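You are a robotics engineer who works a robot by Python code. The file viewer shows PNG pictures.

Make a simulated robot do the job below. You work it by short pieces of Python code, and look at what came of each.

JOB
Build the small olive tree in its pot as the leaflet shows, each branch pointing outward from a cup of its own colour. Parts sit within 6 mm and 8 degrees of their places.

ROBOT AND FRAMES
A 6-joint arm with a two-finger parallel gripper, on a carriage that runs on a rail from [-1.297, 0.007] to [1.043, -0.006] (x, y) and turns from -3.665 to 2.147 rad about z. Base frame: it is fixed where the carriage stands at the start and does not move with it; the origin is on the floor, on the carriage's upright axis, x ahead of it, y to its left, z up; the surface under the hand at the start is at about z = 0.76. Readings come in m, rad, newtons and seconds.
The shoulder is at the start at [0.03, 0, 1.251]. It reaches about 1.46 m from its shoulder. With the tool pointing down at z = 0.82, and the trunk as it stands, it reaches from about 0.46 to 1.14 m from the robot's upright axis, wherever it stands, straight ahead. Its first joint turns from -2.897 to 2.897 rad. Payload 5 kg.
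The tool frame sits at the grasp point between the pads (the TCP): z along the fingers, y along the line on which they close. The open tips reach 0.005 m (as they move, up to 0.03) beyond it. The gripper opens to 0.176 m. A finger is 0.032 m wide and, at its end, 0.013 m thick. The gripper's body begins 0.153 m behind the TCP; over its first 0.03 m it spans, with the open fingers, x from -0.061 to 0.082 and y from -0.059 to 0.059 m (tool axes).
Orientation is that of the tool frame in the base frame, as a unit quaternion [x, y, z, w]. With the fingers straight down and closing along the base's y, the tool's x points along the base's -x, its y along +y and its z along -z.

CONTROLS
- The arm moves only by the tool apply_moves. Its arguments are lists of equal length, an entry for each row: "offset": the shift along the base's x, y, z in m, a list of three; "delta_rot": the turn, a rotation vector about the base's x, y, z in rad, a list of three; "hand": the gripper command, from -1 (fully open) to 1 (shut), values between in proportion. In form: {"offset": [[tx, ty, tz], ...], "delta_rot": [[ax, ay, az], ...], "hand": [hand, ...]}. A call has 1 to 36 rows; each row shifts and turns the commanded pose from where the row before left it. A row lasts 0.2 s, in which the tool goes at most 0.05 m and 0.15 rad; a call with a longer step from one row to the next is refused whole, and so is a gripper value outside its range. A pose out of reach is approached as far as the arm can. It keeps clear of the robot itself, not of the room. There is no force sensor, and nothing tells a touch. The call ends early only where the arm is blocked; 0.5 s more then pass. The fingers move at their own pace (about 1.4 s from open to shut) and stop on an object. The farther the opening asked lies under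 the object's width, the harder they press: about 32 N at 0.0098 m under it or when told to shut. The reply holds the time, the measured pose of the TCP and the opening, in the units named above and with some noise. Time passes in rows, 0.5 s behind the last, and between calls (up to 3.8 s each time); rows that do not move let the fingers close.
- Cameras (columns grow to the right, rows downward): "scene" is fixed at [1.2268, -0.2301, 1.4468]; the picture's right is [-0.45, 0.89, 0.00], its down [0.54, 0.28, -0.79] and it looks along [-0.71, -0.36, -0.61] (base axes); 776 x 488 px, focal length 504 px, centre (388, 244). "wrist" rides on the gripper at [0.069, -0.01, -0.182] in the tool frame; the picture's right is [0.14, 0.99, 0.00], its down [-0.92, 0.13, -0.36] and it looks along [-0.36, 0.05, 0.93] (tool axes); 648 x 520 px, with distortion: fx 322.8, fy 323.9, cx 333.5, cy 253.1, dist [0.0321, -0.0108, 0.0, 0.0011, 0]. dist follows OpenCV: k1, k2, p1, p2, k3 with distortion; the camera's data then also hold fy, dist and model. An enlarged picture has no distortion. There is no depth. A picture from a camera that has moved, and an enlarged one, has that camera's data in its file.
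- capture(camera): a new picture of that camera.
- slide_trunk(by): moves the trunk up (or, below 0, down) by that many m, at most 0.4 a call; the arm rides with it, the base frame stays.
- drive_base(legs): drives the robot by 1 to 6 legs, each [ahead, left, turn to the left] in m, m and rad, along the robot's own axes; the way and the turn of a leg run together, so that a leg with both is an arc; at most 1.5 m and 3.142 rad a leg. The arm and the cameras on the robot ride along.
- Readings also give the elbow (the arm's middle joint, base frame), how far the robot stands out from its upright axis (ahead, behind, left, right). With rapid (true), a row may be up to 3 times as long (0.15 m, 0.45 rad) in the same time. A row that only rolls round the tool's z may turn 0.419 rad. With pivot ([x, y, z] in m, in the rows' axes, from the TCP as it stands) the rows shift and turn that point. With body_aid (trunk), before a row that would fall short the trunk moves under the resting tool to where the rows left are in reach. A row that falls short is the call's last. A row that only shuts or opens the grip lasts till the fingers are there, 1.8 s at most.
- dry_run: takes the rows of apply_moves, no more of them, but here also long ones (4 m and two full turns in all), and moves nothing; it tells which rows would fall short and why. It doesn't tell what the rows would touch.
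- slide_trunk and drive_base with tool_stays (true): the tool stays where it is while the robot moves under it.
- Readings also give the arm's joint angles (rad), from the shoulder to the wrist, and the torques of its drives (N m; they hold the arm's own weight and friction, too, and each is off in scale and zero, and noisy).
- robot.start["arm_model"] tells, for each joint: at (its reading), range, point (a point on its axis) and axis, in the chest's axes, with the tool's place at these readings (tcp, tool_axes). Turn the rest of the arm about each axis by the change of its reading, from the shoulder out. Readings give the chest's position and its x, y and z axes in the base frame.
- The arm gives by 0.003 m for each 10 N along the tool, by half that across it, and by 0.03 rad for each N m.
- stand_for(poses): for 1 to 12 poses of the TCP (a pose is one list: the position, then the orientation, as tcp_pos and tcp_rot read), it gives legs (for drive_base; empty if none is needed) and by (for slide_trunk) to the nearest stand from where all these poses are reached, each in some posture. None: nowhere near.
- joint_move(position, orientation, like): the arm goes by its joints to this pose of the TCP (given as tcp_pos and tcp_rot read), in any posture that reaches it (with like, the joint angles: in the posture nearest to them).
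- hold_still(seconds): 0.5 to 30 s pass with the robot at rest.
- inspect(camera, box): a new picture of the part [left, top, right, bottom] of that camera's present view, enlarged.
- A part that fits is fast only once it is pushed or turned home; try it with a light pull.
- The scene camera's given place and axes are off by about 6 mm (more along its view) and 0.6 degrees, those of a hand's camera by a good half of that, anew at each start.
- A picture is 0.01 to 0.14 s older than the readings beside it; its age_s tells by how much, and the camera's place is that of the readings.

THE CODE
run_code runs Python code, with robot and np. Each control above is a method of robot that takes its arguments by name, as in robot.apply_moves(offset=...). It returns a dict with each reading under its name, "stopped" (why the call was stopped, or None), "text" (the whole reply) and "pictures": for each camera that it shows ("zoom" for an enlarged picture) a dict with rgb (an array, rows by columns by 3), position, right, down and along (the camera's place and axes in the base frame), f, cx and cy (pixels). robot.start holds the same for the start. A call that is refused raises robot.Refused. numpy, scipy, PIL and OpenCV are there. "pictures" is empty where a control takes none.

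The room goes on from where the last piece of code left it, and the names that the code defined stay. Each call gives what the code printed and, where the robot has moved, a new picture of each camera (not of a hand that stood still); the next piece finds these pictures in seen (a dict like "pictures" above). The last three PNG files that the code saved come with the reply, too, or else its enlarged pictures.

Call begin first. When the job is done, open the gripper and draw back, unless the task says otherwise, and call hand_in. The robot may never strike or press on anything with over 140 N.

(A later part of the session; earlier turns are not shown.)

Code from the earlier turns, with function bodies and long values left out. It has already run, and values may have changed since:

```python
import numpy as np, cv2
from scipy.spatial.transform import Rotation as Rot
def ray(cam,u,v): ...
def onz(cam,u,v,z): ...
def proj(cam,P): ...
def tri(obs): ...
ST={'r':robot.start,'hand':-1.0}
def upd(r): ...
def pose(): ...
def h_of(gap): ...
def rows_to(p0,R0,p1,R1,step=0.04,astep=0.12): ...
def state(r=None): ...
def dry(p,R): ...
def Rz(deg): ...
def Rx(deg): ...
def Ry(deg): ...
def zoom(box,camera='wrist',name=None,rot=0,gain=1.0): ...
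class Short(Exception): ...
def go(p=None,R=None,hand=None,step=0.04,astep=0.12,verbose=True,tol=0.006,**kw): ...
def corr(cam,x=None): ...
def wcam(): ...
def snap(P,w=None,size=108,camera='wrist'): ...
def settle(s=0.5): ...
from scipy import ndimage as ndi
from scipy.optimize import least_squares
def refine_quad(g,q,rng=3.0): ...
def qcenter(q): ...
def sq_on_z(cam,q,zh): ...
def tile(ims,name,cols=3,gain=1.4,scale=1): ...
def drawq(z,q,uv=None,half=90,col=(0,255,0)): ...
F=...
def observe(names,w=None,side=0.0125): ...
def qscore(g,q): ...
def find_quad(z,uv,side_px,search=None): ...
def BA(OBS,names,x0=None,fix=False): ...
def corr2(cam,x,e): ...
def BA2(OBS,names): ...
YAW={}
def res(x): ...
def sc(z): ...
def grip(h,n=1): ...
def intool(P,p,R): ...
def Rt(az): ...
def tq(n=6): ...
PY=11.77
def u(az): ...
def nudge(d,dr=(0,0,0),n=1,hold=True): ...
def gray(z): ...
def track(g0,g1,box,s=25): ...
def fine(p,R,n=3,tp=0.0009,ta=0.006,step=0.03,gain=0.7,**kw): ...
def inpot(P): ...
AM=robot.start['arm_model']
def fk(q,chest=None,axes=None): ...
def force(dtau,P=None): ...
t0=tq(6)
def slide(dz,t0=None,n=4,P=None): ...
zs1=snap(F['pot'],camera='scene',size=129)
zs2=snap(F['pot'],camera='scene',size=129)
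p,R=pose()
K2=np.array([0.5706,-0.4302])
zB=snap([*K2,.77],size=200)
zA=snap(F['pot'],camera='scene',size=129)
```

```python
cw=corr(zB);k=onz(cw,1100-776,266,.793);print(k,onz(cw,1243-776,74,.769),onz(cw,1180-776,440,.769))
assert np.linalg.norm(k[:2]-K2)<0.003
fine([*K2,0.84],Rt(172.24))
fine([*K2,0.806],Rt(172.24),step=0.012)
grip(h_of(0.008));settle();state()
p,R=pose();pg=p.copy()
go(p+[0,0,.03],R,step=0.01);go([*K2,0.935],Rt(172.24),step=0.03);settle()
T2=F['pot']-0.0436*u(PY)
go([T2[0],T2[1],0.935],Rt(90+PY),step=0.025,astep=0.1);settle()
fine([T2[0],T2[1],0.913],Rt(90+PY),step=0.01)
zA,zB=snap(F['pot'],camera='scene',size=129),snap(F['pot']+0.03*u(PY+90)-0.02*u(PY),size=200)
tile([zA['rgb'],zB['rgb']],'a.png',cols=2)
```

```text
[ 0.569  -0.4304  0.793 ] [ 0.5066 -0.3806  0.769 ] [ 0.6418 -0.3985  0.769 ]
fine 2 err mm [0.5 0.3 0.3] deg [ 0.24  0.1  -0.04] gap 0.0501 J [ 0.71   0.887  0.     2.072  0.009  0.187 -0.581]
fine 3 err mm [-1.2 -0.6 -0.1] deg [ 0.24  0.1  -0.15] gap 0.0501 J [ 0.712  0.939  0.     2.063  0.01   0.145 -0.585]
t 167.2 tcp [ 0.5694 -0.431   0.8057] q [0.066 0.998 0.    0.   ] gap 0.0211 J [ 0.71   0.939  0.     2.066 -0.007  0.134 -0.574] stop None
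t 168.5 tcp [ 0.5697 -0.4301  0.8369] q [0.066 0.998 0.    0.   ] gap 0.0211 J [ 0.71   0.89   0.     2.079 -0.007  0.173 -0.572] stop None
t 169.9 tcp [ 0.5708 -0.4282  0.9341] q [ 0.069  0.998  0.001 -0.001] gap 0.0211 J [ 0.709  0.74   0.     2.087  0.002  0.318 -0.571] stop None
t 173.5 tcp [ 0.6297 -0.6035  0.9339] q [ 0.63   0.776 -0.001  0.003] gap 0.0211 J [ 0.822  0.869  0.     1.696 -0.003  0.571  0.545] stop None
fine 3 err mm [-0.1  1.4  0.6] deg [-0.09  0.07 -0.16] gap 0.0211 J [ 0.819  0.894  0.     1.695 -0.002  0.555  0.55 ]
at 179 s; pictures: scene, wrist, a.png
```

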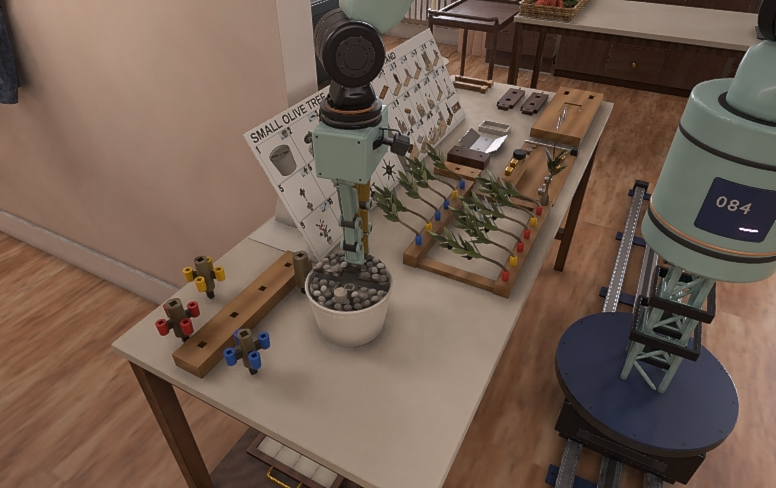

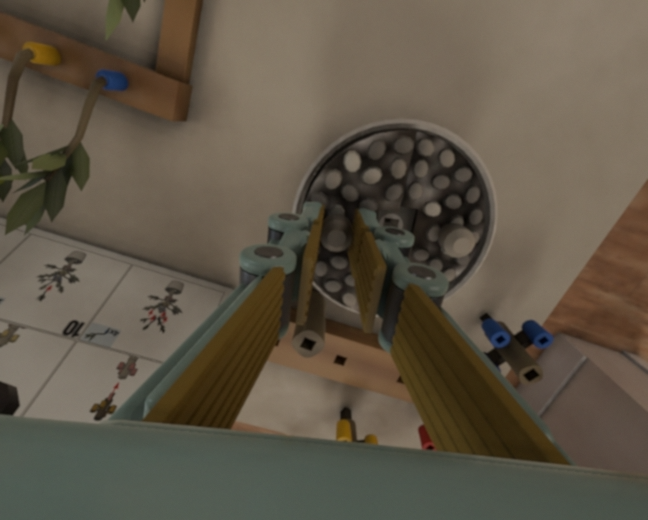

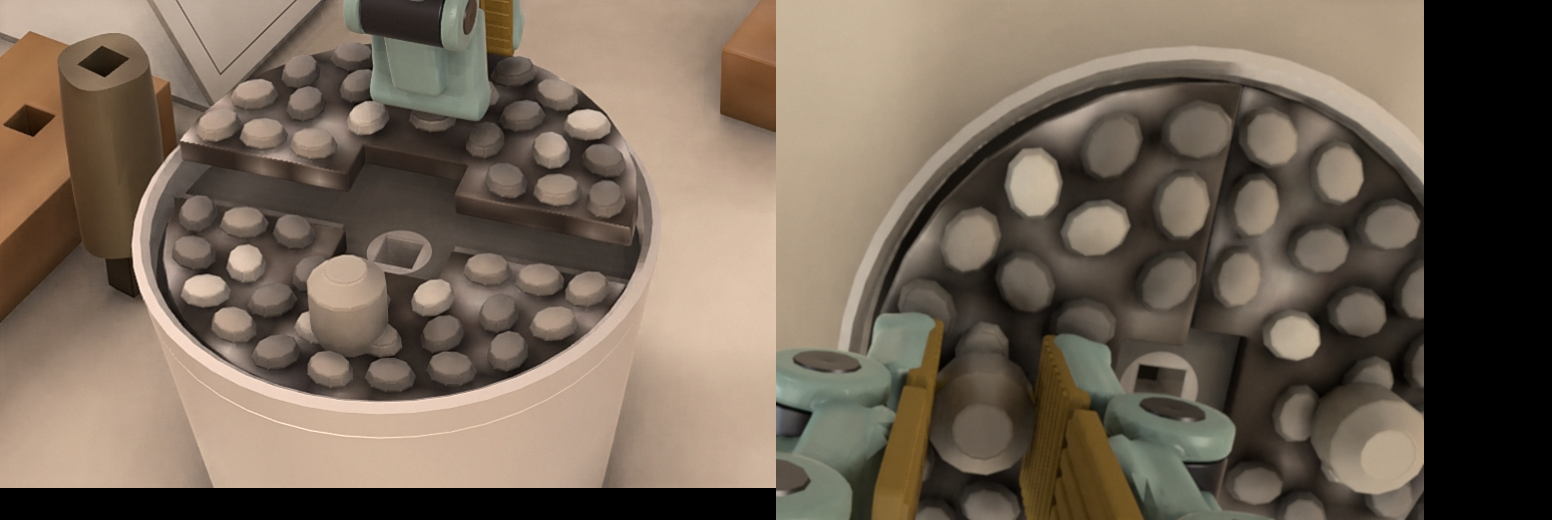

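```python
cw=corr(zB);cs=sc(zA)
for uw,us in [((1240-776,85),(633,229)),((1188-776,343),(457,195))]:
    P,e=tri([(cw,*uw),(cs,*us)]);print(inpot(P),e)
zt=pose()[0][2]-0.037
print([inpot(onz(cs,*us,zt)) for us in[(633,229),(457,195),(349,174),(181,142)]])
print('wrist',inpot(onz(cw,1240-776,85,zt)),inpot(onz(cw,1188-776,343,zt)),'socket corners',inpot(onz(cw,1138-776,365,.851)),inpot(onz(cw,1187-776,371,.851)))
```

```text
[-2.9863 70.1889 23.9001] [0.00013043678414263534, 0.00013043678414267386]
[-2.3348 18.3047 24.5397] [0.00039458999219541604, 0.0003945899921955761]
[array([-1.21  , 70.5444, 25.5293]), array([-1.3259, 18.2721, 25.5293]), array([ -1.455 , -14.5077,  25.5293]), array([ -1.3803, -66.4592,  25.5293])]
wrist [-3.4116 70.2911 25.5293] [-2.649  18.9254 25.5293] socket corners [-7.0345  6.3921 -0.0707] [ 4.8305  6.5172 -0.0707]
at 179 s; pictures: none, as the robot has not moved
```

```python
print(nudge(-0.002*u(PY+90)))
zA=snap(F['pot'],camera='scene',size=129)
t0=tq(6)
for dz in(-0.005,-0.004,-0.003,-0.003,-0.002,-0.0015,-0.0015):
    f=slide(dz,t0)
    if f[2]>3.5:break
zA,zB=snap(F['pot'],camera='scene',size=129),snap(F['pot']+0.03*u(PY+90)-0.02*u(PY),size=200)
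tile([zA['rgb'],zB['rgb']],'a.png',cols=2)
```

```text
[ 0.6298 -0.6018  0.9132]
dz -5.0 [ 0.6287 -0.602   0.9082] F [0.1 0.1 0.6]
dz -4.0 [ 0.6285 -0.6012  0.905 ] F [-0.1 -0.3  0.8]
dz -3.0 [ 0.6293 -0.6015  0.9021] F [0.1 0.  0. ]
dz -3.0 [ 0.6293 -0.6009  0.898 ] F [0.1 0.  0.1]
dz -2.0 [ 0.6287 -0.601   0.8971] F [ 0.2 -0.2 -0. ]
dz -1.5 [ 0.6287 -0.6011  0.8964] F [-0.6  0.4  1.8]
dz -1.5 [ 0.6287 -0.6011  0.8964] F [-0.1  0.3  6.2]
at 202 s; pictures: scene, wrist, a.png
```

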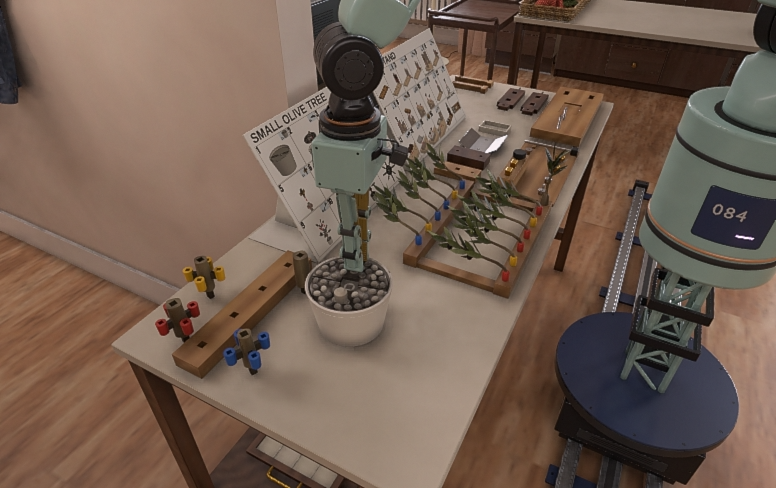

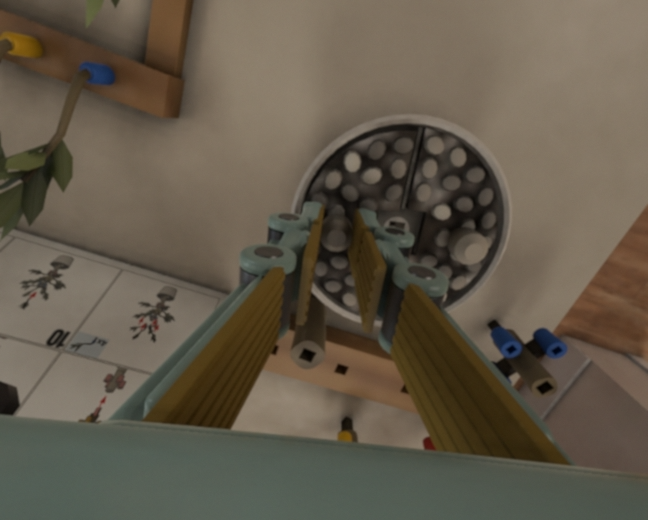

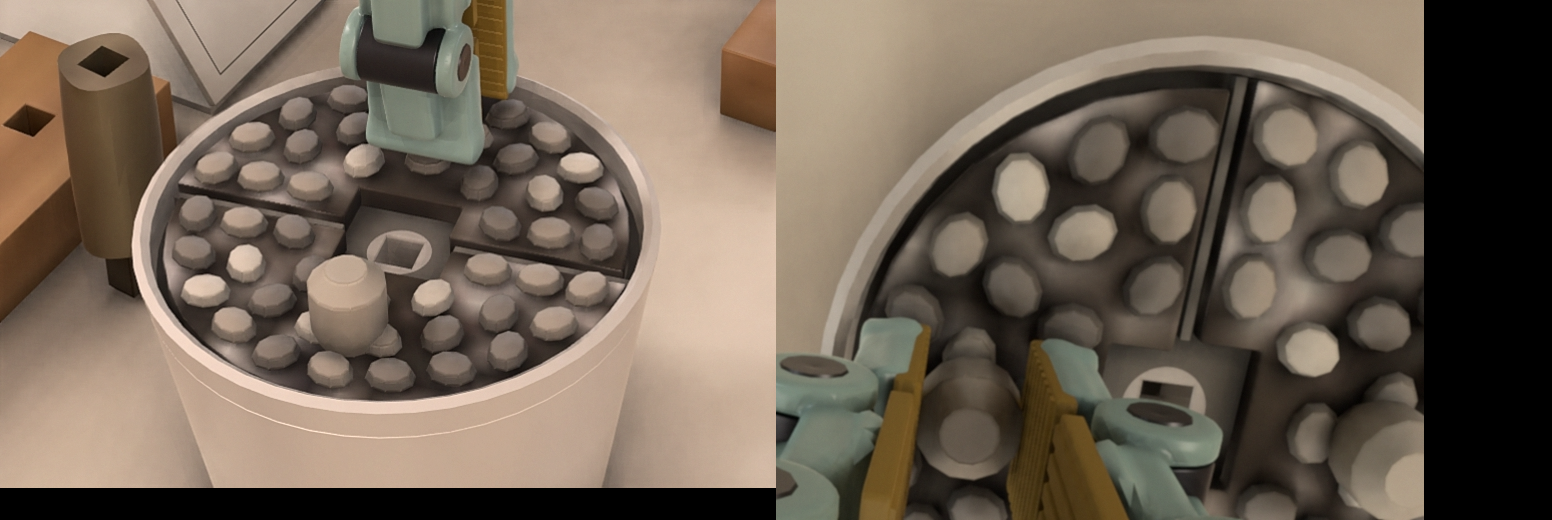

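```python
slide(-0.002,t0);slide(0.003,t0)
grip(h_of(0.04));settle()
slide(0.02)
p,R=pose();go([p[0],p[1],0.97],R)
def Rtt(az,t): return Rot.from_rotvec(np.cross([0,0,1],u(az))*np.radians(t))*Rt(az)
LIM=np.array(AM['range'])
def ik(p,R,q0=None,chest=None):
    q0=np.array(ST['r']['joint angles'] if q0 is None else q0,float);idx=[0,1,3,4,5,6];Rm=R.as_matrix()
    def f(x):
        q=np.zeros(7);q[idx]=x;t,M,_,_=fk(q,chest)
        return np.r_[t-p,0.3*Rot.from_matrix(M@Rm.T).as_rotvec()]
    s=least_squares(f,q0[idx]);q=np.zeros(7);q[idx]=s.x
    return q,np.linalg.norm(s.fun)
def path_q(poses,q0=None,chest=None,start=None,verbose=True):
    q=np.array(ST['r']['joint angles'] if q0 is None else q0,float);p0,R0=start or pose();out=[]
    for p,R in poses:
        o,d=rows_to(p0,R0,p,R,0.03,0.1);m6=9;mj=0;ok=True
        for oo,dd in zip(o,d):
            p0=p0+np.array(oo);R0=Rot.from_rotvec(dd)*R0
            q1,e=ik(p0,R0,q,chest);mj=max(mj,np.abs(q1-q).max());q=q1;m6=min(m6,abs(q[5]))
            ok&=bool(e<1e-4 and np.all(q>=LIM[:,0]-1e-6) and np.all(q<=LIM[:,1]+1e-6))
        if verbose: print('q',q.round(2),'min|J6| %.2f maxstep %.2f'%(m6,mj),'ok' if ok else 'BAD')
        out.append((q,m6,mj,ok))
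    return out
azT=90+YAW['trunk'];RG=Rtt(azT,20);G=np.r_[F['trunk'][:2],0.838];PG=G-RG.apply([0,0,.016])
path_q([(PG+[0,0,.12],RG),(PG,RG),(PG+[0,0,.16],RG),(np.r_[F['pot'][:2],.95],Rtt(90+PY,20))])
```

```text
dz -2.0 [ 0.6287 -0.6011  0.8964] F [-0.6  0.6  8.9]
dz 3.0 [ 0.6287 -0.6012  0.8964] F [0.5 0.3 3.3]
t 210.8 tcp [ 0.6297 -0.6008  0.9701] q [ 0.632  0.775 -0.001  0.001] gap 0.0402 J [ 0.82   0.824  0.     1.691 -0.002  0.623  0.55 ] stop None
q [ 0.79  0.86  0.    1.65 -0.61  0.48  1.41] min|J6| 0.48 maxstep 0.20 ok
q [ 0.79  1.01  0.    1.64 -0.8   0.38  1.62] min|J6| 0.38 maxstep 0.05 ok
q [ 0.79  0.82  0.    1.64 -0.56  0.53  1.35] min|J6| 0.40 maxstep 0.05 ok
q [ 0.69  0.81  0.    1.87 -0.88  0.28  1.5 ] min|J6| 0.28 maxstep 0.10 ok
at 211 s; pictures: scene, wrist
```

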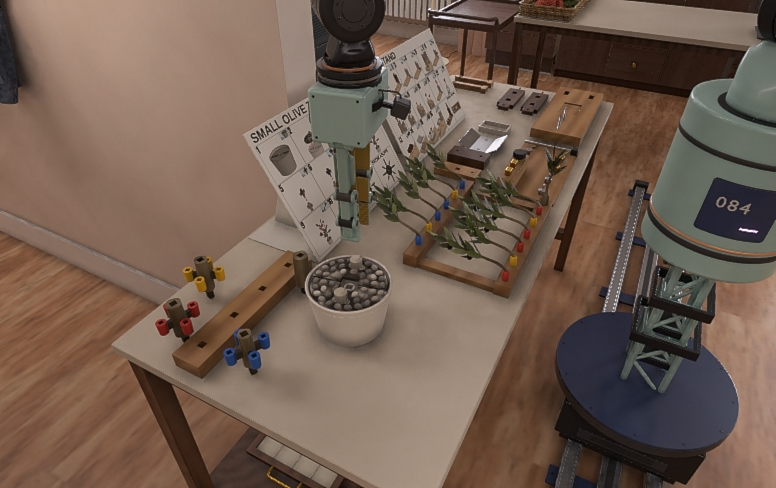

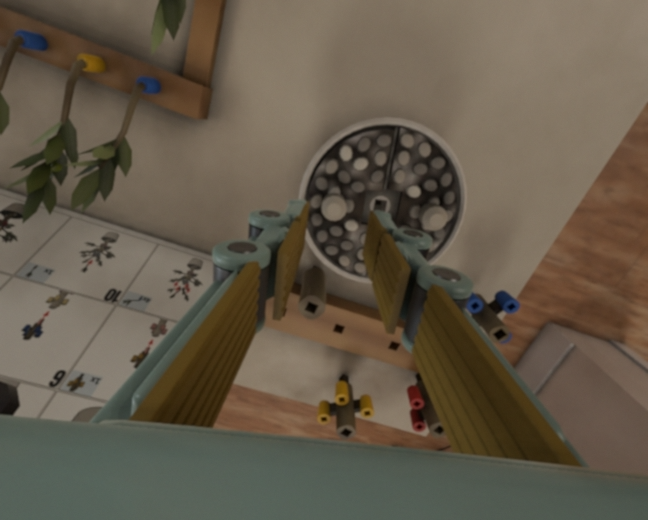

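```python
def see_hole(P,side=0.0114,show=None):
    z=snap(P);cz=corr(z);uv=proj(cz,P)[0]
    sp=side*z['f']/((P-cz['position'])@cz['along'])
    q=find_quad(z,uv,sp*0.9)
    if show is not None: show.append(drawq(z,q,uv))
    if q is None: return None
    return sq_on_z(cz,q,P[2])
go(PG+[0,0,.12],RG,hand=h_of(0.05));settle()
fine(PG+[0,0,.05],RG);ims=[]
m=see_hole(F['trunk'],show=ims);print(m,F['trunk'])
fine(PG,RG,step=0.012)
m=see_hole(F['trunk'],show=ims);print(m,intool(m[0],*pose()))
zA,zB=snap(G,camera='scene',size=129),snap(G,size=170)
tile([zA['rgb'],zB['rgb']],'a.png',cols=2)
```

```text
t 212.1 tcp [ 0.6446 -0.7091  0.9738] q [ 0.732  0.66  -0.124  0.114] gap 0.0501 J [ 0.798  0.86   0.     1.646 -0.579  0.482  1.377] stop None
fine 2 err mm [ 0.1  0.  -0.4] deg [0.01 0.13 0.08] gap 0.0501 J [ 0.792  0.948  0.     1.642 -0.71   0.421  1.522]
(array([ 0.6447, -0.7152,  0.8571]), np.float64(-6.382408205753984), np.float64(0.01147854741410014)) [ 0.6445 -0.7147  0.8571]
fine 0 err mm [-0.5  0.3 -0.1] deg [-0.24 -0.13 -0.04] gap 0.0501 J [ 0.791  1.009  0.     1.644 -0.829  0.374  1.649]
(array([ 0.6453, -0.7135,  0.8571]), np.float64(-6.470064710885775), np.float64(0.011397182567902776)) [-0.0056  0.0012 -0.0024]
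at 218 s; pictures: scene, wrist, a.png
```

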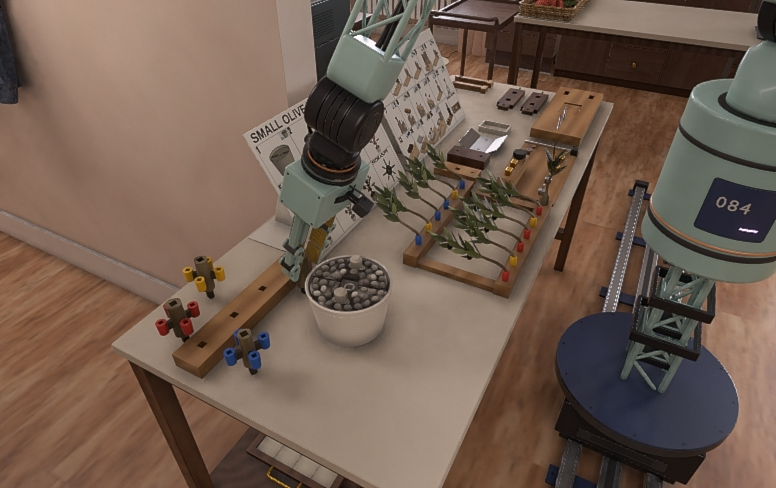

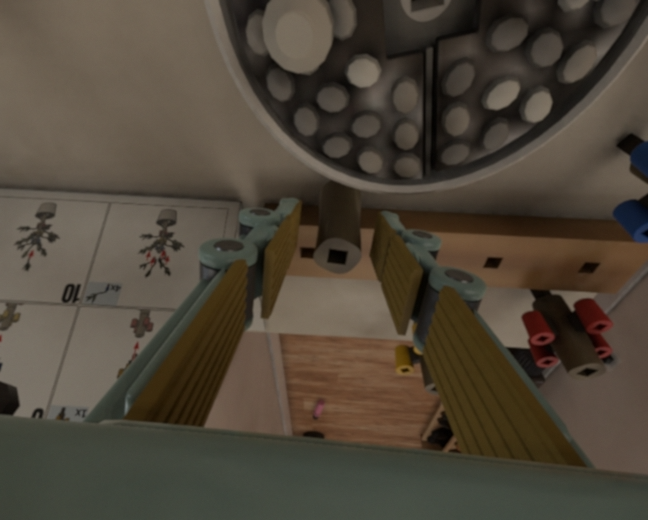

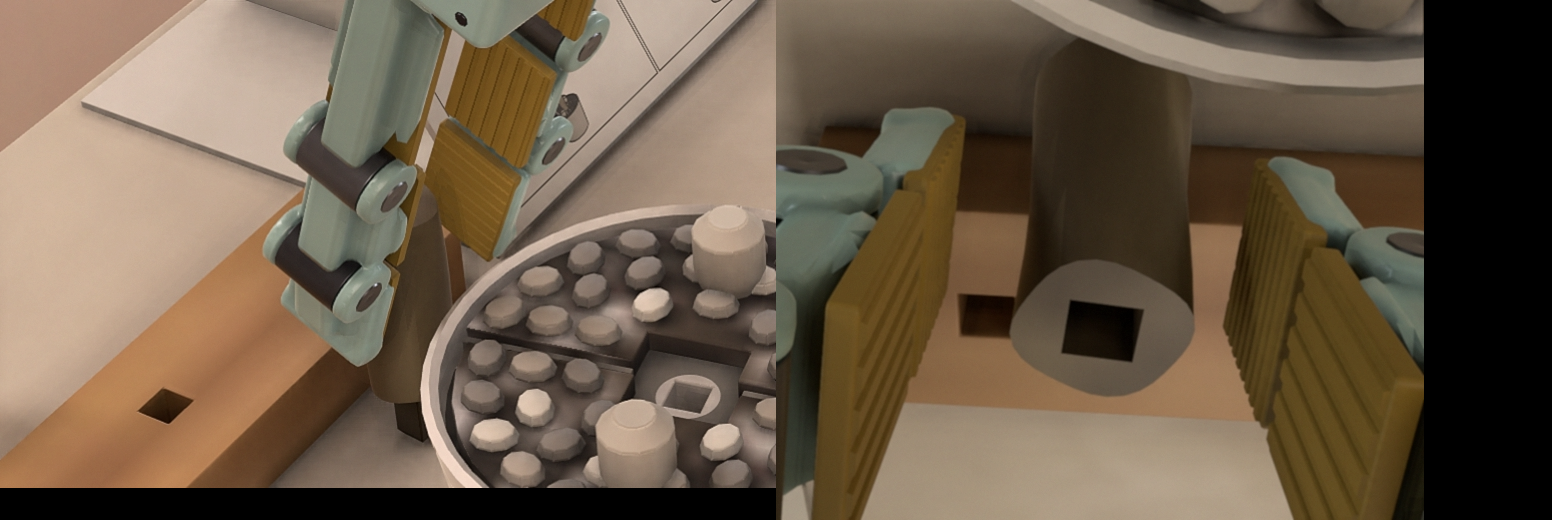

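```python
def center_on(P,side=0.0114,tol=0.0006,n=4):
    for i in range(n+1):
        m=see_hole(P,side);p,R=pose();t=intool(m[0],p,R);print('in tool',(t*1000).round(1),'yaw %.1f'%m[1])
        if abs(t[1]+0.0004)<tol or i==n: break
        nudge(R.apply([0,(t[1]+0.0004)*0.8,0]))
    return t
center_on(F['trunk'])
grip(h_of(0.033));settle()
grip(h_of(0.010));settle();state()
m=see_hole(F['trunk']);p,R=pose();print(m,intool(m[0],p,R))
HT=intool(m[0],p,R);AX=R.inv().apply([0,0,1.])
slide(0.02)
p,R=pose();go(p+[0,0,.11],R,step=0.025);settle()
p,R=pose();top=p+R.apply(HT);m=see_hole(top);print(m,top)
tip=top-R.apply(AX)*0.096
zA,zB=snap(tip+[0,0,.03],camera='scene',size=129),snap(tip+[0,0,.04],size=108)
tile([zA['rgb'],zB['rgb']],'a.png',cols=2,gain=1.8)
```

```text
in tool [-5.6  1.2 -2.4] yaw -6.5
in tool [-6.5 -1.9 -2.1] yaw -6.5
in tool [-6.3 -1.3 -3.5] yaw -6.4
in tool [-5.3  1.9 -2.2] yaw -6.5
in tool [-7.8  0.1 -2.4] yaw -6.6
t 224.5 tcp [ 0.6449 -0.7081  0.8521] q [ 0.734  0.656 -0.13   0.118] gap 0.0288 J [ 0.791  1.009  0.     1.641 -0.824  0.375  1.646] stop None
(array([ 0.6442, -0.7145,  0.8571]), np.float64(-6.468689888527945), np.float64(0.011397698155827878)) [-0.0078  0.0001 -0.0025]
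t 227.5 tcp [ 0.6469 -0.7087  0.9813] q [ 0.733  0.658 -0.13   0.117] gap 0.0288 J [ 0.791  0.876  0.     1.648 -0.634  0.469  1.438] stop None
(array([ 0.6445, -0.7136,  0.9863]), np.float64(-6.428918351287957), np.float64(0.011451112966572776)) [ 0.6463 -0.7148  0.9863]
at 228 s; pictures: scene, wrist, a.png
```

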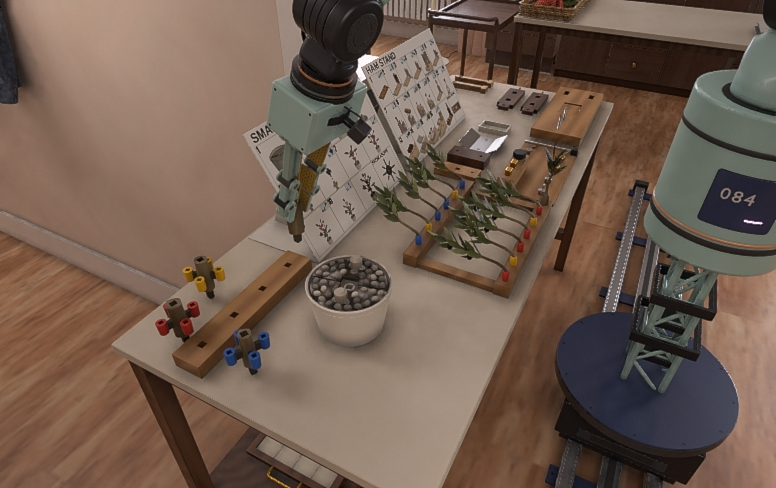

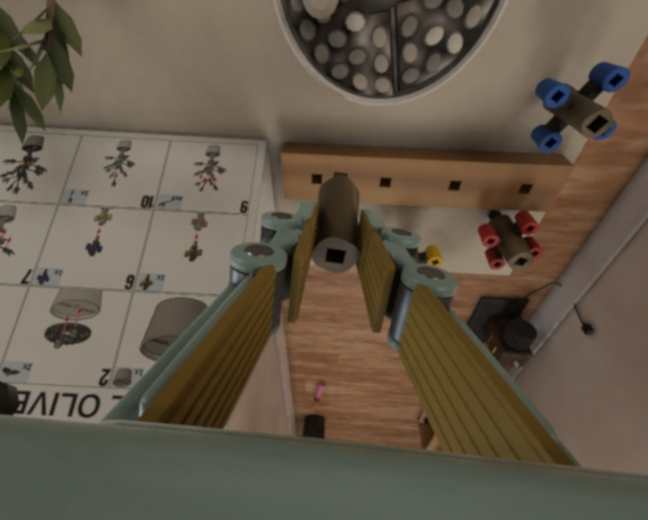

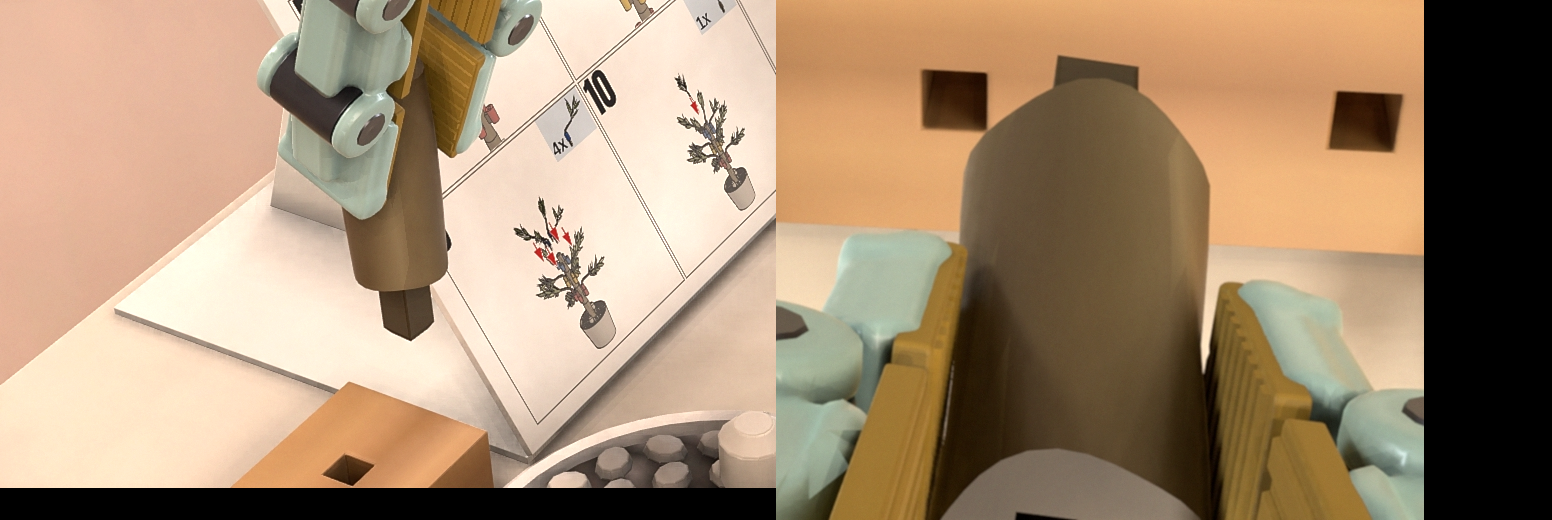

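```python
import itertools
QS=np.radians(0.1);IDX=[0,1,3,4,5,6]
LAT=np.array(list(itertools.product(range(-2,3),repeat=6)))
def lnudge(d,P=None,dr=(0,0,0),lam=0.06,hold=True):
    tcp,_,pts,ax=fk(ST['r']['joint angles']);P=tcp if P is None else np.array(P)-pose()[0]+tcp
    Jv=np.cross(ax,P-pts)[IDX].T*QS;Jt=np.cross(ax,tcp-pts)[IDX].T*QS;Jw=ax[IDX].T*QS
    W=np.array([1,1,0.5])[:,None]
    A=np.r_[Jv*W,lam*Jw,np.eye(6)*2e-5];b=np.r_[np.array(d)*W[:,0],lam*np.array(dr),np.zeros(6)]
    n0=np.round(np.linalg.lstsq(A,b,rcond=None)[0]);N=LAT+n0
    n=N[np.argmin((((N@A.T)-b)**2).sum(1))]
    if np.any(n!=0): nudge(Jt@n,Jw@n,hold=hold)
    return n,Jv@n
def sq(c,yaw,side,Rm=None):
    P=np.array([side/2**.5*u(yaw+45+90*k) for k in range(4)])
    if Rm is not None: P=Rm.apply(P)
    return np.array(c)+P
def samples(cam,segs):
    Ps=[];Ns=[];Is=[]
    for k,(A,B,C) in enumerate(segs):
        a,b,c=proj(cam,np.array([A,B,C]));L=np.linalg.norm(b-a);t=(b-a)/L;n=np.array([t[1],-t[0]])
        if n@(a-c)<0:n=-n
        m=max(3,int(L/2.5))
        for f in np.linspace(.1,.9,m): Ps.append(a+(b-a)*f);Ns.append(n);Is.append(k)
    return np.array(Ps),np.array(Ns),np.array(Is)
def edge_shift(z,cam,segs,rng=18,mask=None,absg=False):
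    g=np.log(ndi.gaussian_filter(z['rgb'].astype(float).max(2),1.0)+12)
    gy,gx=np.gradient(g);P,N,I=samples(cam,segs)
    if mask is not None:
        k=np.array([mask(p) for p in P]);P,N,I=P[k],N[k],I[k]
    wt=1/np.sqrt(np.bincount(I)[I]);wt/=wt.sum()
    def score(S):
        Q=P[None]+S[:,None];co=[Q[...,1].ravel(),Q[...,0].ravel()]
        d=(ndi.map_coordinates(gx,co,order=1).reshape(len(S),-1)*N[:,0]+ndi.map_coordinates(gy,co,order=1).reshape(len(S),-1)*N[:,1])
        if absg: d=np.abs(d)
        return (np.sign(d)*np.sqrt(np.abs(d)+1e-4)*np.minimum(1,np.abs(d)/0.01))@wt
    r=np.arange(-rng,rng+1);S=np.array([(a,b) for a in r for b in r],float);s=S[score(S).argmax()]
    r=np.arange(-1.2,1.21,.15);S=s+np.array([(a,b) for a in r for b in r]);sc_=score(S)
    return S[sc_.argmax()],sc_.max()
def hole_segs(c,yaw,side):
    Q=sq(c,yaw,side);return [(Q[i],Q[(i+1)%4],c) for i in range(4)]
def peg_segs(cam,c,yaw,side,h,Rm=None):
    Q=sq(c,yaw,side,Rm);up=np.array([0,0,h]) if Rm is None else Rm.apply([0,0,h]);o=cam['position']
    vis=[((Q[i]+Q[(i+1)%4])/2-c)@(o-Q[i])>0 for i in range(4)];S=[]
    for i in range(4):
        if vis[i]: S.append((Q[i],Q[(i+1)%4],c+up*3))
        if vis[i]!=vis[i-1]: S.append((Q[i],Q[i]+up,c+up/2))
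    return S
def draw(im,cam,segs,s=(0,0),col=(0,255,0),k=1,o=(0,0)):
    for A,B,_ in segs:
        a,b=((proj(cam,np.array([A,B]))+s-o+.5)*k-.5)*16
        cv2.line(im,tuple(np.round(a).astype(int).tolist()),tuple(np.round(b).astype(int).tolist()),col,1,cv2.LINE_AA,4)
def crop(z,uv,half=110,k=2,gain=1.8):
    H,W=z['rgb'].shape[:2];x=int(np.clip(uv[0]-half,0,W-2*half));y=int(np.clip(uv[1]-half,0,H-2*half))
    im=(255*np.clip(z['rgb'][y:y+2*half,x:x+2*half]/255.*gain,0,1)**0.8).astype(np.uint8)
    return cv2.resize(im,None,fx=k,fy=k,interpolation=cv2.INTER_CUBIC),np.array([x,y])
def locate(P,segfn,zs,rng=18,show=None):
    obs=[];out=[]
    for z,cam,kw in zs:
        S=segfn(cam,P,**kw);s,q=edge_shift(z,cam,S,rng);uv=proj(cam,P)[0]+s;obs.append((cam,*uv));out.append(round(q,2))
        if show is not None:
            im,o=crop(z,uv);draw(im,cam,S,s,k=2,o=o);show.append(im)
    return tri(obs),out
yawT=m[1];ims=[]
print(tri([(sc(zA),411,341),(corr(zB),1139-776,68)]),tri([(sc(zA),433,325),(corr(zB),1058-776,55)]))
(Pp,e),q=locate(tip,lambda cam,P,h:peg_segs(cam,P,yawT,0.010,h),[(zA,sc(zA),dict(h=.01)),(zB,corr(zB),dict(h=.005))],rng=25,show=ims)
print(Pp,tip,e,q);tile(ims,'a.png',gain=1)
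```

```text
(array([ 0.6504, -0.7102,  0.8906]), [3.078035214079994e-05, 3.0780352140931107e-05]) (array([ 0.6395, -0.7096,  0.8895]), [0.00020870282885953058, 0.00020870282885964458])
[ 0.6439 -0.7152  0.8898] [ 0.6463 -0.7148  0.8903] [0.0004149060688171678, 0.00041490606881726275] [np.float64(0.47), np.float64(0.23)]
at 228 s; pictures: a.png
```

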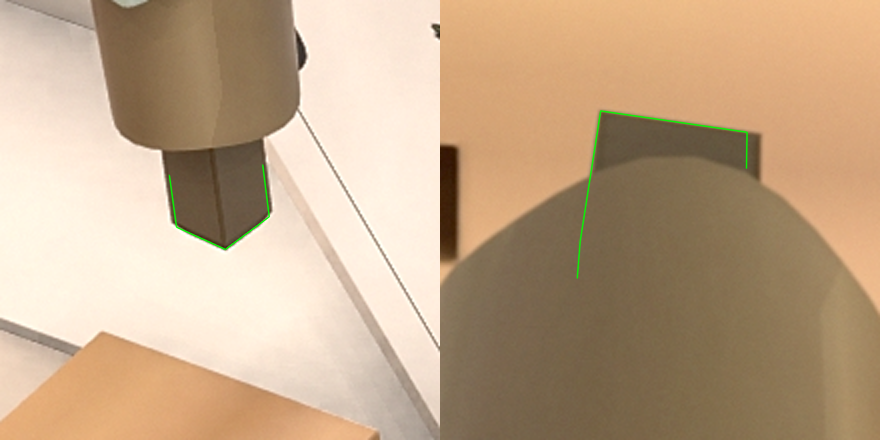

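```python
def peg_segs(cam,c,yaw,side,h,Rm=None,thr=0.12):
    Q=sq(c,yaw,side,Rm);up=np.array([0,0,h]) if Rm is None else Rm.apply([0,0,h]);o=cam['position']
    nrm=[((Q[i]+Q[(i+1)%4])/2-c)/(side/2) for i in range(4)]
    cosv=[nrm[i]@(o-Q[i])/np.linalg.norm(o-Q[i]) for i in range(4)];vis=[x>0 for x in cosv];S=[]
    big=[x>thr for x in cosv]
    for i in range(4):
        if big[i]: S.append((Q[i],Q[(i+1)%4],c+up*3))
        if big[i]!=big[i-1]: S.append((Q[i],Q[i]+up,c+up/2))
    return S
ims=[]
(Pp,e),q=locate(Pp,lambda cam,P,h:peg_segs(cam,P,yawT,0.0109,h),[(zA,sc(zA),dict(h=.01)),(zB,corr(zB),dict(h=.005))],rng=10,show=ims)
p,R=pose();print(Pp,e,q,'axis lean mm',(m[0]-Pp)*1000)
HD=dict(tip=intool(Pp,p,R),Rp=R.inv()*Rz(yawT),side=0.0109,hs=.01,hw=.005)
def held():
    p,R=pose();Rp=R*HD['Rp'];return p+R.apply(HD['tip']),Rp
def tool_for(tipP,yaw):
    R=Rz(yaw)*HD['Rp'].inv();return np.array(tipP)-R.apply(HD['tip']),R
def measure(H,yaw,hside,name='a.png',rng=14,sides=None,extra=None):
    tipP,Rp=held();mid=(tipP+H)/2
    zs_,zw_=snap(mid,camera='scene',size=129),snap(mid,size=108);A=[];b=[];ims=[];qs=[];HH=[]
    for z,cam,h in((zs_,sc(zs_),HD['hs']),(zw_,corr(zw_),HD['hw'])):
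        Sp=peg_segs(cam,tipP,0,HD['side'],h,Rp);sp,q1=edge_shift(z,cam,Sp,rng)
        hull=cv2.convexHull((proj(cam,np.r_[sq(tipP,0,HD['side']+.001,Rp),sq(tipP+Rp.apply([0,0,.03]),0,HD['side']+.001,Rp)])+sp).astype(np.float32))
        Sh=hole_segs(H,yaw,hside)
        sh,q2=edge_shift(z,cam,Sh,rng,mask=lambda p:cv2.pointPolygonTest(hull,(float(p[0]+sp[0]),float(p[1]+sp[1])),False)<0)
        uvp=proj(cam,tipP)[0]+sp;uvh=proj(cam,H)[0]+sh
        o,dh=ray(cam,*uvh);Hc=o+dh*((H-o)@dh);HH.append((Hc-H)*1000)
        o,dp=ray(cam,*uvp);M=np.eye(3)-np.outer(dp,dp);w=1.0 if cam['f']>2500 else 1.7
        A.append(w*M);b.append(w*M@(o-Hc));qs+=[round(float(q1),2),round(float(q2),2)]
        im,o2=crop(z,(uvp+uvh)/2);draw(im,cam,Sp,sp,k=2,o=o2);draw(im,cam,Sh,sh,(255,0,255),k=2,o=o2);ims.append(im)
    A=np.vstack(A);b=np.concatenate(b);d=np.linalg.lstsq(A,b,rcond=None)[0]
    print('peg-hole mm',(d*1000).round(2),'res %.2f'%(np.linalg.norm(A@d-b)*1000),'pred',((tipP-H)*1000).round(1),'q',qs,'hole shift scene',HH[0].round(1))
    if name: tile(ims,name,gain=1)
    ST['ims']=ims
    return d
p1,R1=tool_for(F['pot']+[0,0,.045],PY);go(p1,R1,step=0.025)
p1,R1=tool_for(F['pot']+[0,0,.020],PY);fine(p1,R1,step=0.01,n=1)
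d=measure(F['pot'],PY,0.0114)
```

```text
[ 0.6443 -0.7151  0.8906] [0.0002595665248187144, 0.000259566524818886] [np.float64(0.57), np.float64(0.45)] axis lean mm [ 0.2369  1.4707 95.6942]
t 229.7 tcp [ 0.6705 -0.5842  0.9875] q [ 0.622  0.764 -0.109  0.135] gap 0.0288 J [ 0.686  0.782  0.     1.883 -0.843  0.293  1.471] stop None
fine 1 err mm [ 1.  -0.3  0.6] deg [0.14 0.08 0.17] gap 0.0288 J [ 0.684  0.819  0.     1.881 -0.934  0.269  1.56 ]
peg-hole mm [ 1.89  2.46 21.92] res 1.46 pred [ 0.9 -0.1 20.5] q [0.13, 0.42, 0.41, 0.46] hole shift scene [-0.  -0.1  0. ]
at 232 s; pictures: scene, wrist, a.png
```

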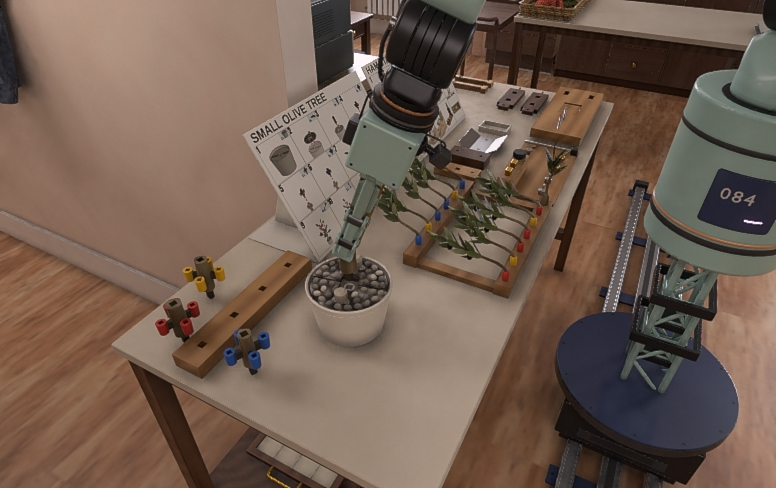

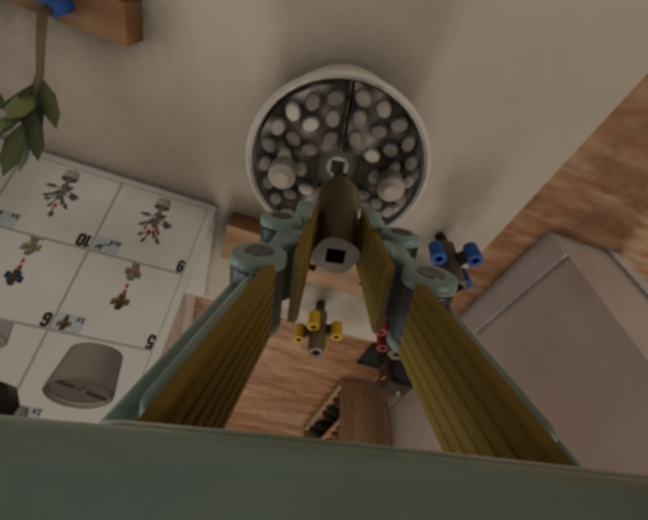

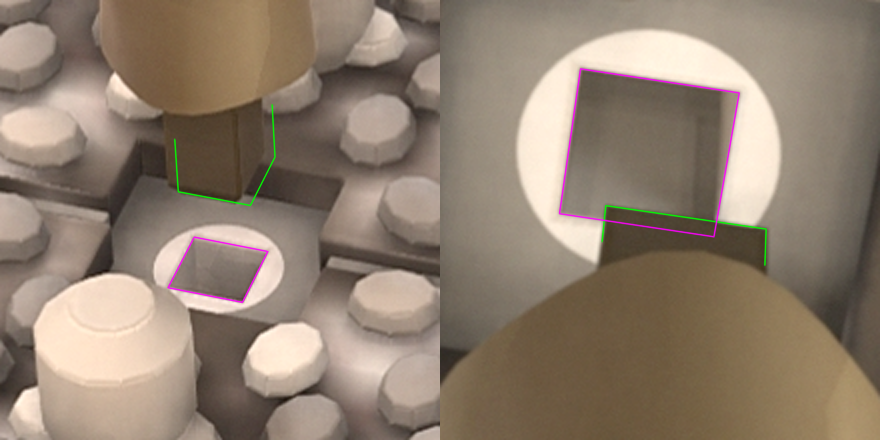

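```python
slide(-0.011)
d=measure(F['pot'],PY,0.0114,rng=10)
```

```text
peg-hole mm [ 2.17  1.7  10.53] res 0.11 pred [0.2 1.2 8.8] q [0.29, 0.42, 0.42, 0.42] hole shift scene [-0.  -0.1  0. ]
at 234 s; pictures: scene, wrist, a.png
```

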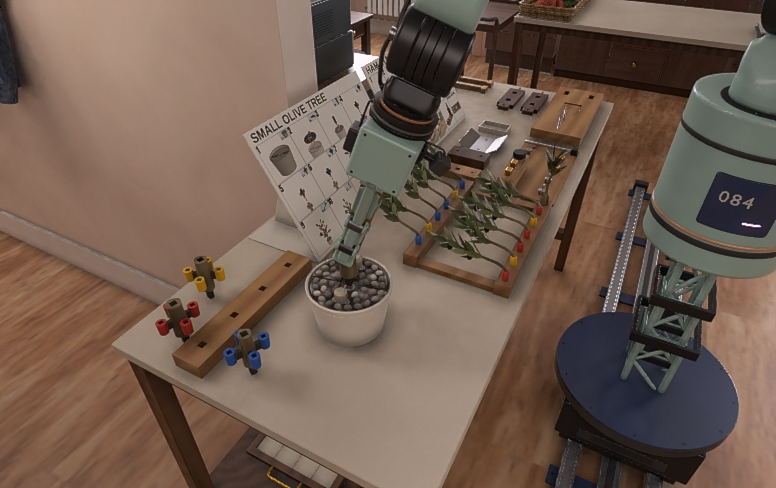

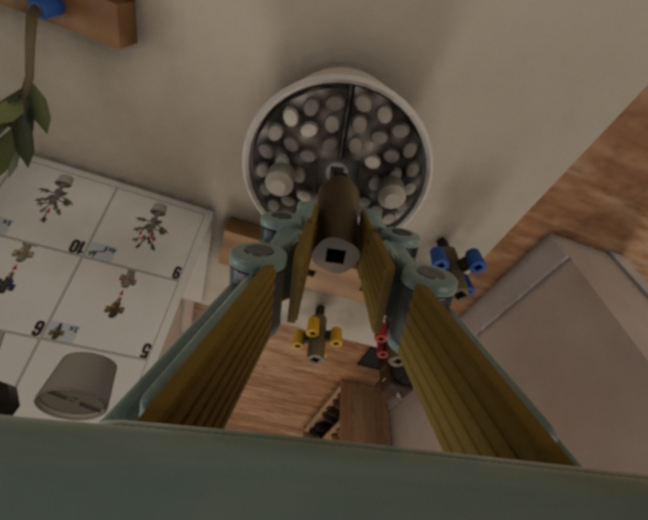

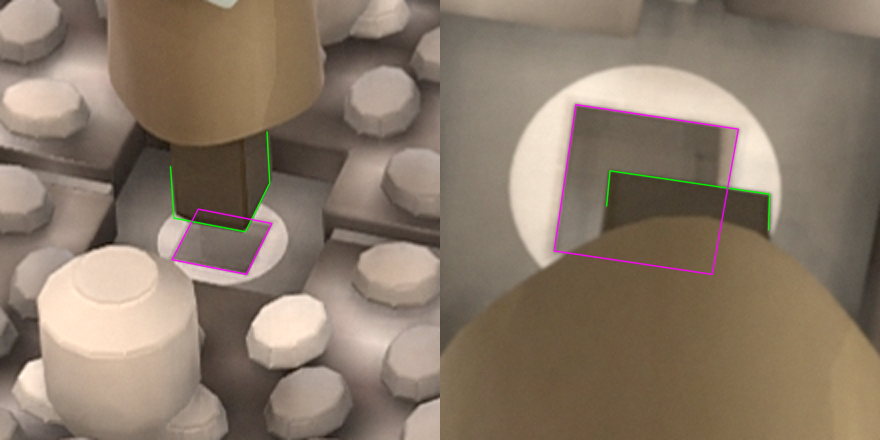

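```python
def align(H,yaw,hside,zgoal=None,tol=0.0002,n=6,d=None,**kw):
    for i in range(n+1):
        if d is None or i>0: d=measure(H,yaw,hside,**kw)
        if np.abs(d[:2]).max()<tol or i==n: break
        if np.linalg.norm(d[:2])>0.006: print('too far');break
        tipP,Rp=held();dr=(Rz(yaw)*Rp.inv()).as_rotvec()
        dz=0 if zgoal is None else np.clip(zgoal-d[2],-0.003,0.003)
        nn,dd=lnudge([-d[0],-d[1],dz],tipP,dr*(np.linalg.norm(dr)>0.008));print('   step',nn,(dd*1000).round(2))
    return d
d=align(F['pot'],PY,0.0114,d=d,rng=10)
slide(-(d[2]-0.004))
d=measure(F['pot'],PY,0.0114,rng=10)
```

```text
step [ 2.  0.  0.  1.  0. -3.] [-2.19 -1.95 -0.05]
peg-hole mm [-2.13 -1.53  6.74] res 1.17 pred [-2.5 -0.5  9.5] q [0.26, 0.26, 0.07, 0.35] hole shift scene [-0.4  0.   0.4]
   step [-2.  0. -1.  3.  1. -1.] [2.41 1.6  0.42]
peg-hole mm [ 1.27  1.07 10.08] res 0.02 pred [-0.8  1.   9.3] q [0.29, 0.39, 0.41, 0.42] hole shift scene [-0.  -0.1  0. ]
   step [ 1.  0.  0.  0.  0. -2.] [-1.12 -1.07  0.  ]
peg-hole mm [-0.3  -1.17  8.76] res 0.16 pred [ 0.  -3.6  7.5] q [0.26, 0.35, 0.23, 0.38] hole shift scene [-0.  -0.1  0. ]
   step [-1.  0.  0.  1.  1.  0.] [ 0.32  1.09 -0.05]
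peg-hole mm [-0.45 -0.23  8.06] res 0.18 pred [-1.1  0.1  9.2] q [0.29, 0.39, 0.25, 0.4] hole shift scene [ 0.  0. -0.]
   step [ 0.  0.  0.  1. -1. -2.] [ 0.63  0.33 -0.06]
peg-hole mm [-0.39 -0.2   8.06] res 0.19 pred [-1.1  0.1  9.2] q [0.31, 0.39, 0.25, 0.39] hole shift scene [ 0. -0. -0.]
   step [ 0.  0.  0.  1. -1. -2.] [ 0.63  0.33 -0.06]
peg-hole mm [2.21 1.59 9.81] res 0.14 pred [0.8 0.6 8.7] q [0.3, 0.4, 0.42, 0.4] hole shift scene [ 0. -0.  0.]
peg-hole mm [2.26 0.94 2.46] res 1.05 pred [0.9 0.2 3.6] q [0.42, 0.39, 0.39, 0.28] hole shift scene [-1.1 -0.2  1.1]
at 241 s; pictures: scene, wrist, a.png
```

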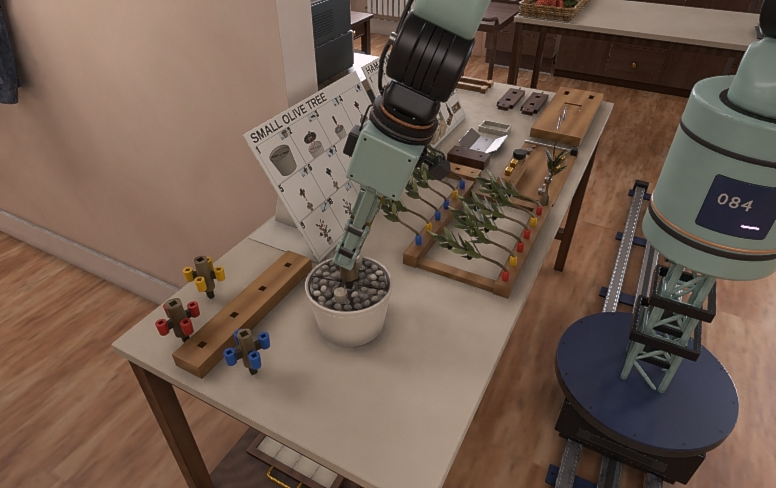

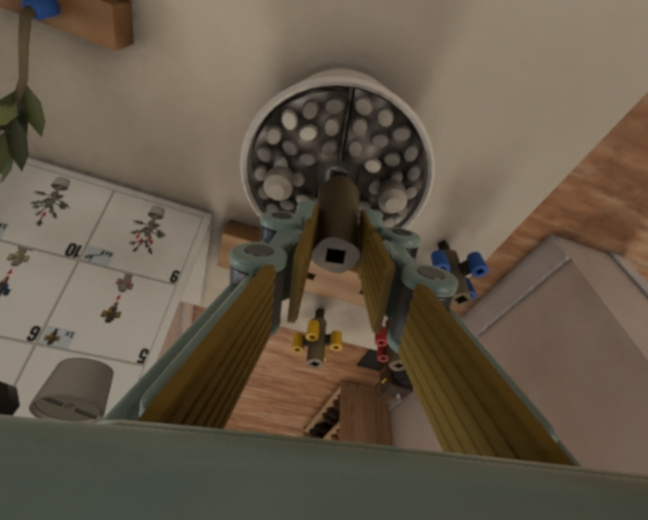

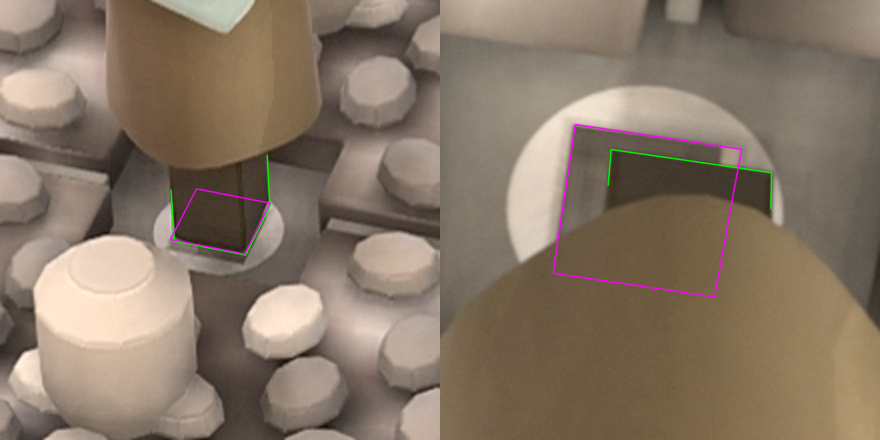

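```python
slide(0.007)
def measure(H,yaw,hside,name='a.png',rng=16,quiet=False,fixs=True,fixw=True):
    tipP,Rp=held();mid=(tipP+H)/2
    zs_,zw_=snap(mid,camera='scene',size=129),snap(mid,size=108);A=[];b=[];ims=[];qs=[];HH=[]
    for k,(z,cam,h) in enumerate(((zs_,sc(zs_),HD['hs']),(zw_,corr(zw_),HD['hw']))):
        Sp=peg_segs(cam,tipP,0,HD['side'],h,Rp);sp,q1=edge_shift(z,cam,Sp,5 if (k==1 and fixw) else rng)
        hull=cv2.convexHull((proj(cam,np.r_[sq(tipP,0,HD['side']+.001,Rp),sq(tipP+Rp.apply([0,0,.03]),0,HD['side']+.001,Rp)])+sp).astype(np.float32))
        Sh=hole_segs(H,yaw,hside)
        if k==0 and fixs: sh,q2=np.zeros(2),0
        else: sh,q2=edge_shift(z,cam,Sh,rng+8*k,mask=lambda p:cv2.pointPolygonTest(hull,(float(p[0]),float(p[1])),False)<0)
        uvp=proj(cam,tipP)[0]+sp;uvh=proj(cam,H)[0]+sh
        o,dh=ray(cam,*uvh);Hc=o+dh*((H-o)@dh);HH.append((Hc-H)*1000)
        o,dp=ray(cam,*uvp);M=np.eye(3)-np.outer(dp,dp);w=1.0 if k==0 else 1.7
        A.append(w*M);b.append(w*M@(o-Hc));qs+=[round(float(q1),2),round(float(q2),2)]
        im,o2=crop(z,(uvp+uvh)/2);draw(im,cam,Sp,sp,k=2,o=o2);draw(im,cam,Sh,sh,(255,0,255),k=2,o=o2);ims.append(im)
    A=np.vstack(A);b=np.concatenate(b);d=np.linalg.lstsq(A,b,rcond=None)[0];ST['res']=np.linalg.norm(A@d-b)
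    if not quiet: print('peg-hole mm',(d*1000).round(2),'res %.2f'%(ST['res']*1000),'pred',((tipP-H)*1000).round(1),'q',qs)
    if name: tile(ims,name,gain=1)
    ST['ims']=ims
    return d
def jstep(n,hold=True):
    tcp,_,pts,ax=fk(ST['r']['joint angles']);P=held()[0]-pose()[0]+tcp
    Jv=np.cross(ax,P-pts)[IDX].T*QS;Jt=np.cross(ax,tcp-pts)[IDX].T*QS;Jw=ax[IDX].T*QS
    nudge(Jt@n,Jw@n,hold=hold);return Jv@n
def cnt(): return np.array(ST['r']['joint angles'])[IDX]/QS
d0=measure(F['pot'],PY,0.0114);c0=cnt()
for j,s in [(0,0),(0,1),(0,-1),(0,1),(0,1),(0,-1),(4,1),(4,1),(4,-1),(4,-1),(3,-1),(3,-1),(3,-1),(3,1),(3,1),(2,1),(2,-1),(1,-1),(1,1)]:
    n=np.zeros(6);n[j]=s;e=jstep(n);d=measure(F['pot'],PY,0.0114,quiet=True)
    print(j,s,'exp',(e*1000).round(2),'got',((d-d0)*1000).round(2),'res %.2f'%(ST['res']*1000),'cnt',(cnt()-c0).round().astype(int));d0=d
```

```text
peg-hole mm [-0.32 -0.55  8.01] res 0.30 pred [0.  0.8 9.3] q [0.29, 0.0, 0.23, 0.42]
0 0 exp [0. 0. 0.] got [0.01 0.03 0.05] res 0.30 cnt [0 0 0 0 0 0]
0 1 exp [-1.03 -1.05  0.  ] got [-0.11 -0.    0.52] res 0.09 cnt [ 1 -1  0 -2 -1  1]
0 -1 exp [1.03 1.05 0.  ] got [ 1.47 -0.02  2.02] res 1.38 cnt [ 0 -1  0  1  0 -2]
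0 1 exp [-1.03 -1.05  0.  ] got [-1.54 -2.36 -1.35] res 1.69 cnt [ 1 -1 -1  2  0 -3]
0 1 exp [-1.03 -1.05  0.  ] got [0.16 1.47 0.8 ] res 0.07 cnt [ 2 -1  0  0 -1 -2]
0 -1 exp [1.04 1.05 0.  ] got [ 0.28 -1.11 -0.39] res 1.53 cnt [ 2  0 -1  1 -1 -2]
4 1 exp [-0.72 -0.15  0.  ] got [0.91 2.97 0.79] res 0.05 cnt [ 1 -1  1 -2 -1  1]
4 1 exp [-0.72 -0.16  0.  ] got [-1.57 -0.97 -0.85] res 0.02 cnt [ 2 -1  1 -4 -1  2]
4 -1 exp [ 0.72  0.16 -0.  ] got [ 0.05  0.04 -0.01] res 0.03 cnt [ 2 -1  1 -4 -1  2]
4 -1 exp [ 0.72  0.16 -0.  ] got [1.69 0.41 1.94] res 0.61 cnt [ 1 -1  1 -1 -1 -1]
3 -1 exp [-0.   -0.19  0.06] got [ 0.06 -0.09  0.1 ] res 0.76 cnt [ 1 -1  1 -1 -1 -1]
3 -1 exp [-0.   -0.19  0.06] got [-0.01 -0.01 -0.1 ] res 0.64 cnt [ 1 -1  1 -1 -1 -1]
3 -1 exp [-0.   -0.19  0.06] got [-0.14  0.55 -0.4 ] res 0.00 cnt [ 2 -1  1 -2 -3 -4]
3 1 exp [ 0.    0.19 -0.06] got [0.04 0.06 0.01] res 0.08 cnt [ 2 -1  1 -2 -3 -4]
3 1 exp [ 0.    0.19 -0.06] got [-0.02 -0.06 -0.05] res 0.01 cnt [ 2 -1  1 -2 -3 -4]
2 1 exp [-1.09  0.9  -0.58] got [-2.48 -0.28 -2.23] res 0.15 cnt [ 2 -1  3 -9 -4  2]
2 -1 exp [ 1.09 -0.9   0.58] got [-0.19 -1.47 -0.73] res 0.27 cnt [ 1 -1  0  1  0 -4]
1 -1 exp [ 0.54 -0.44  1.47] got [ 1.48 -0.07  2.94] res 0.09 cnt [  2  -2  -1   8   1 -11]
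1 1 exp [-0.54  0.44 -1.47] got [-0.32 -0.15 -1.88] res 0.10 cnt [ 2  0 -1  4  0 -7]
at 260 s; pictures: scene, wrist, a.png
```

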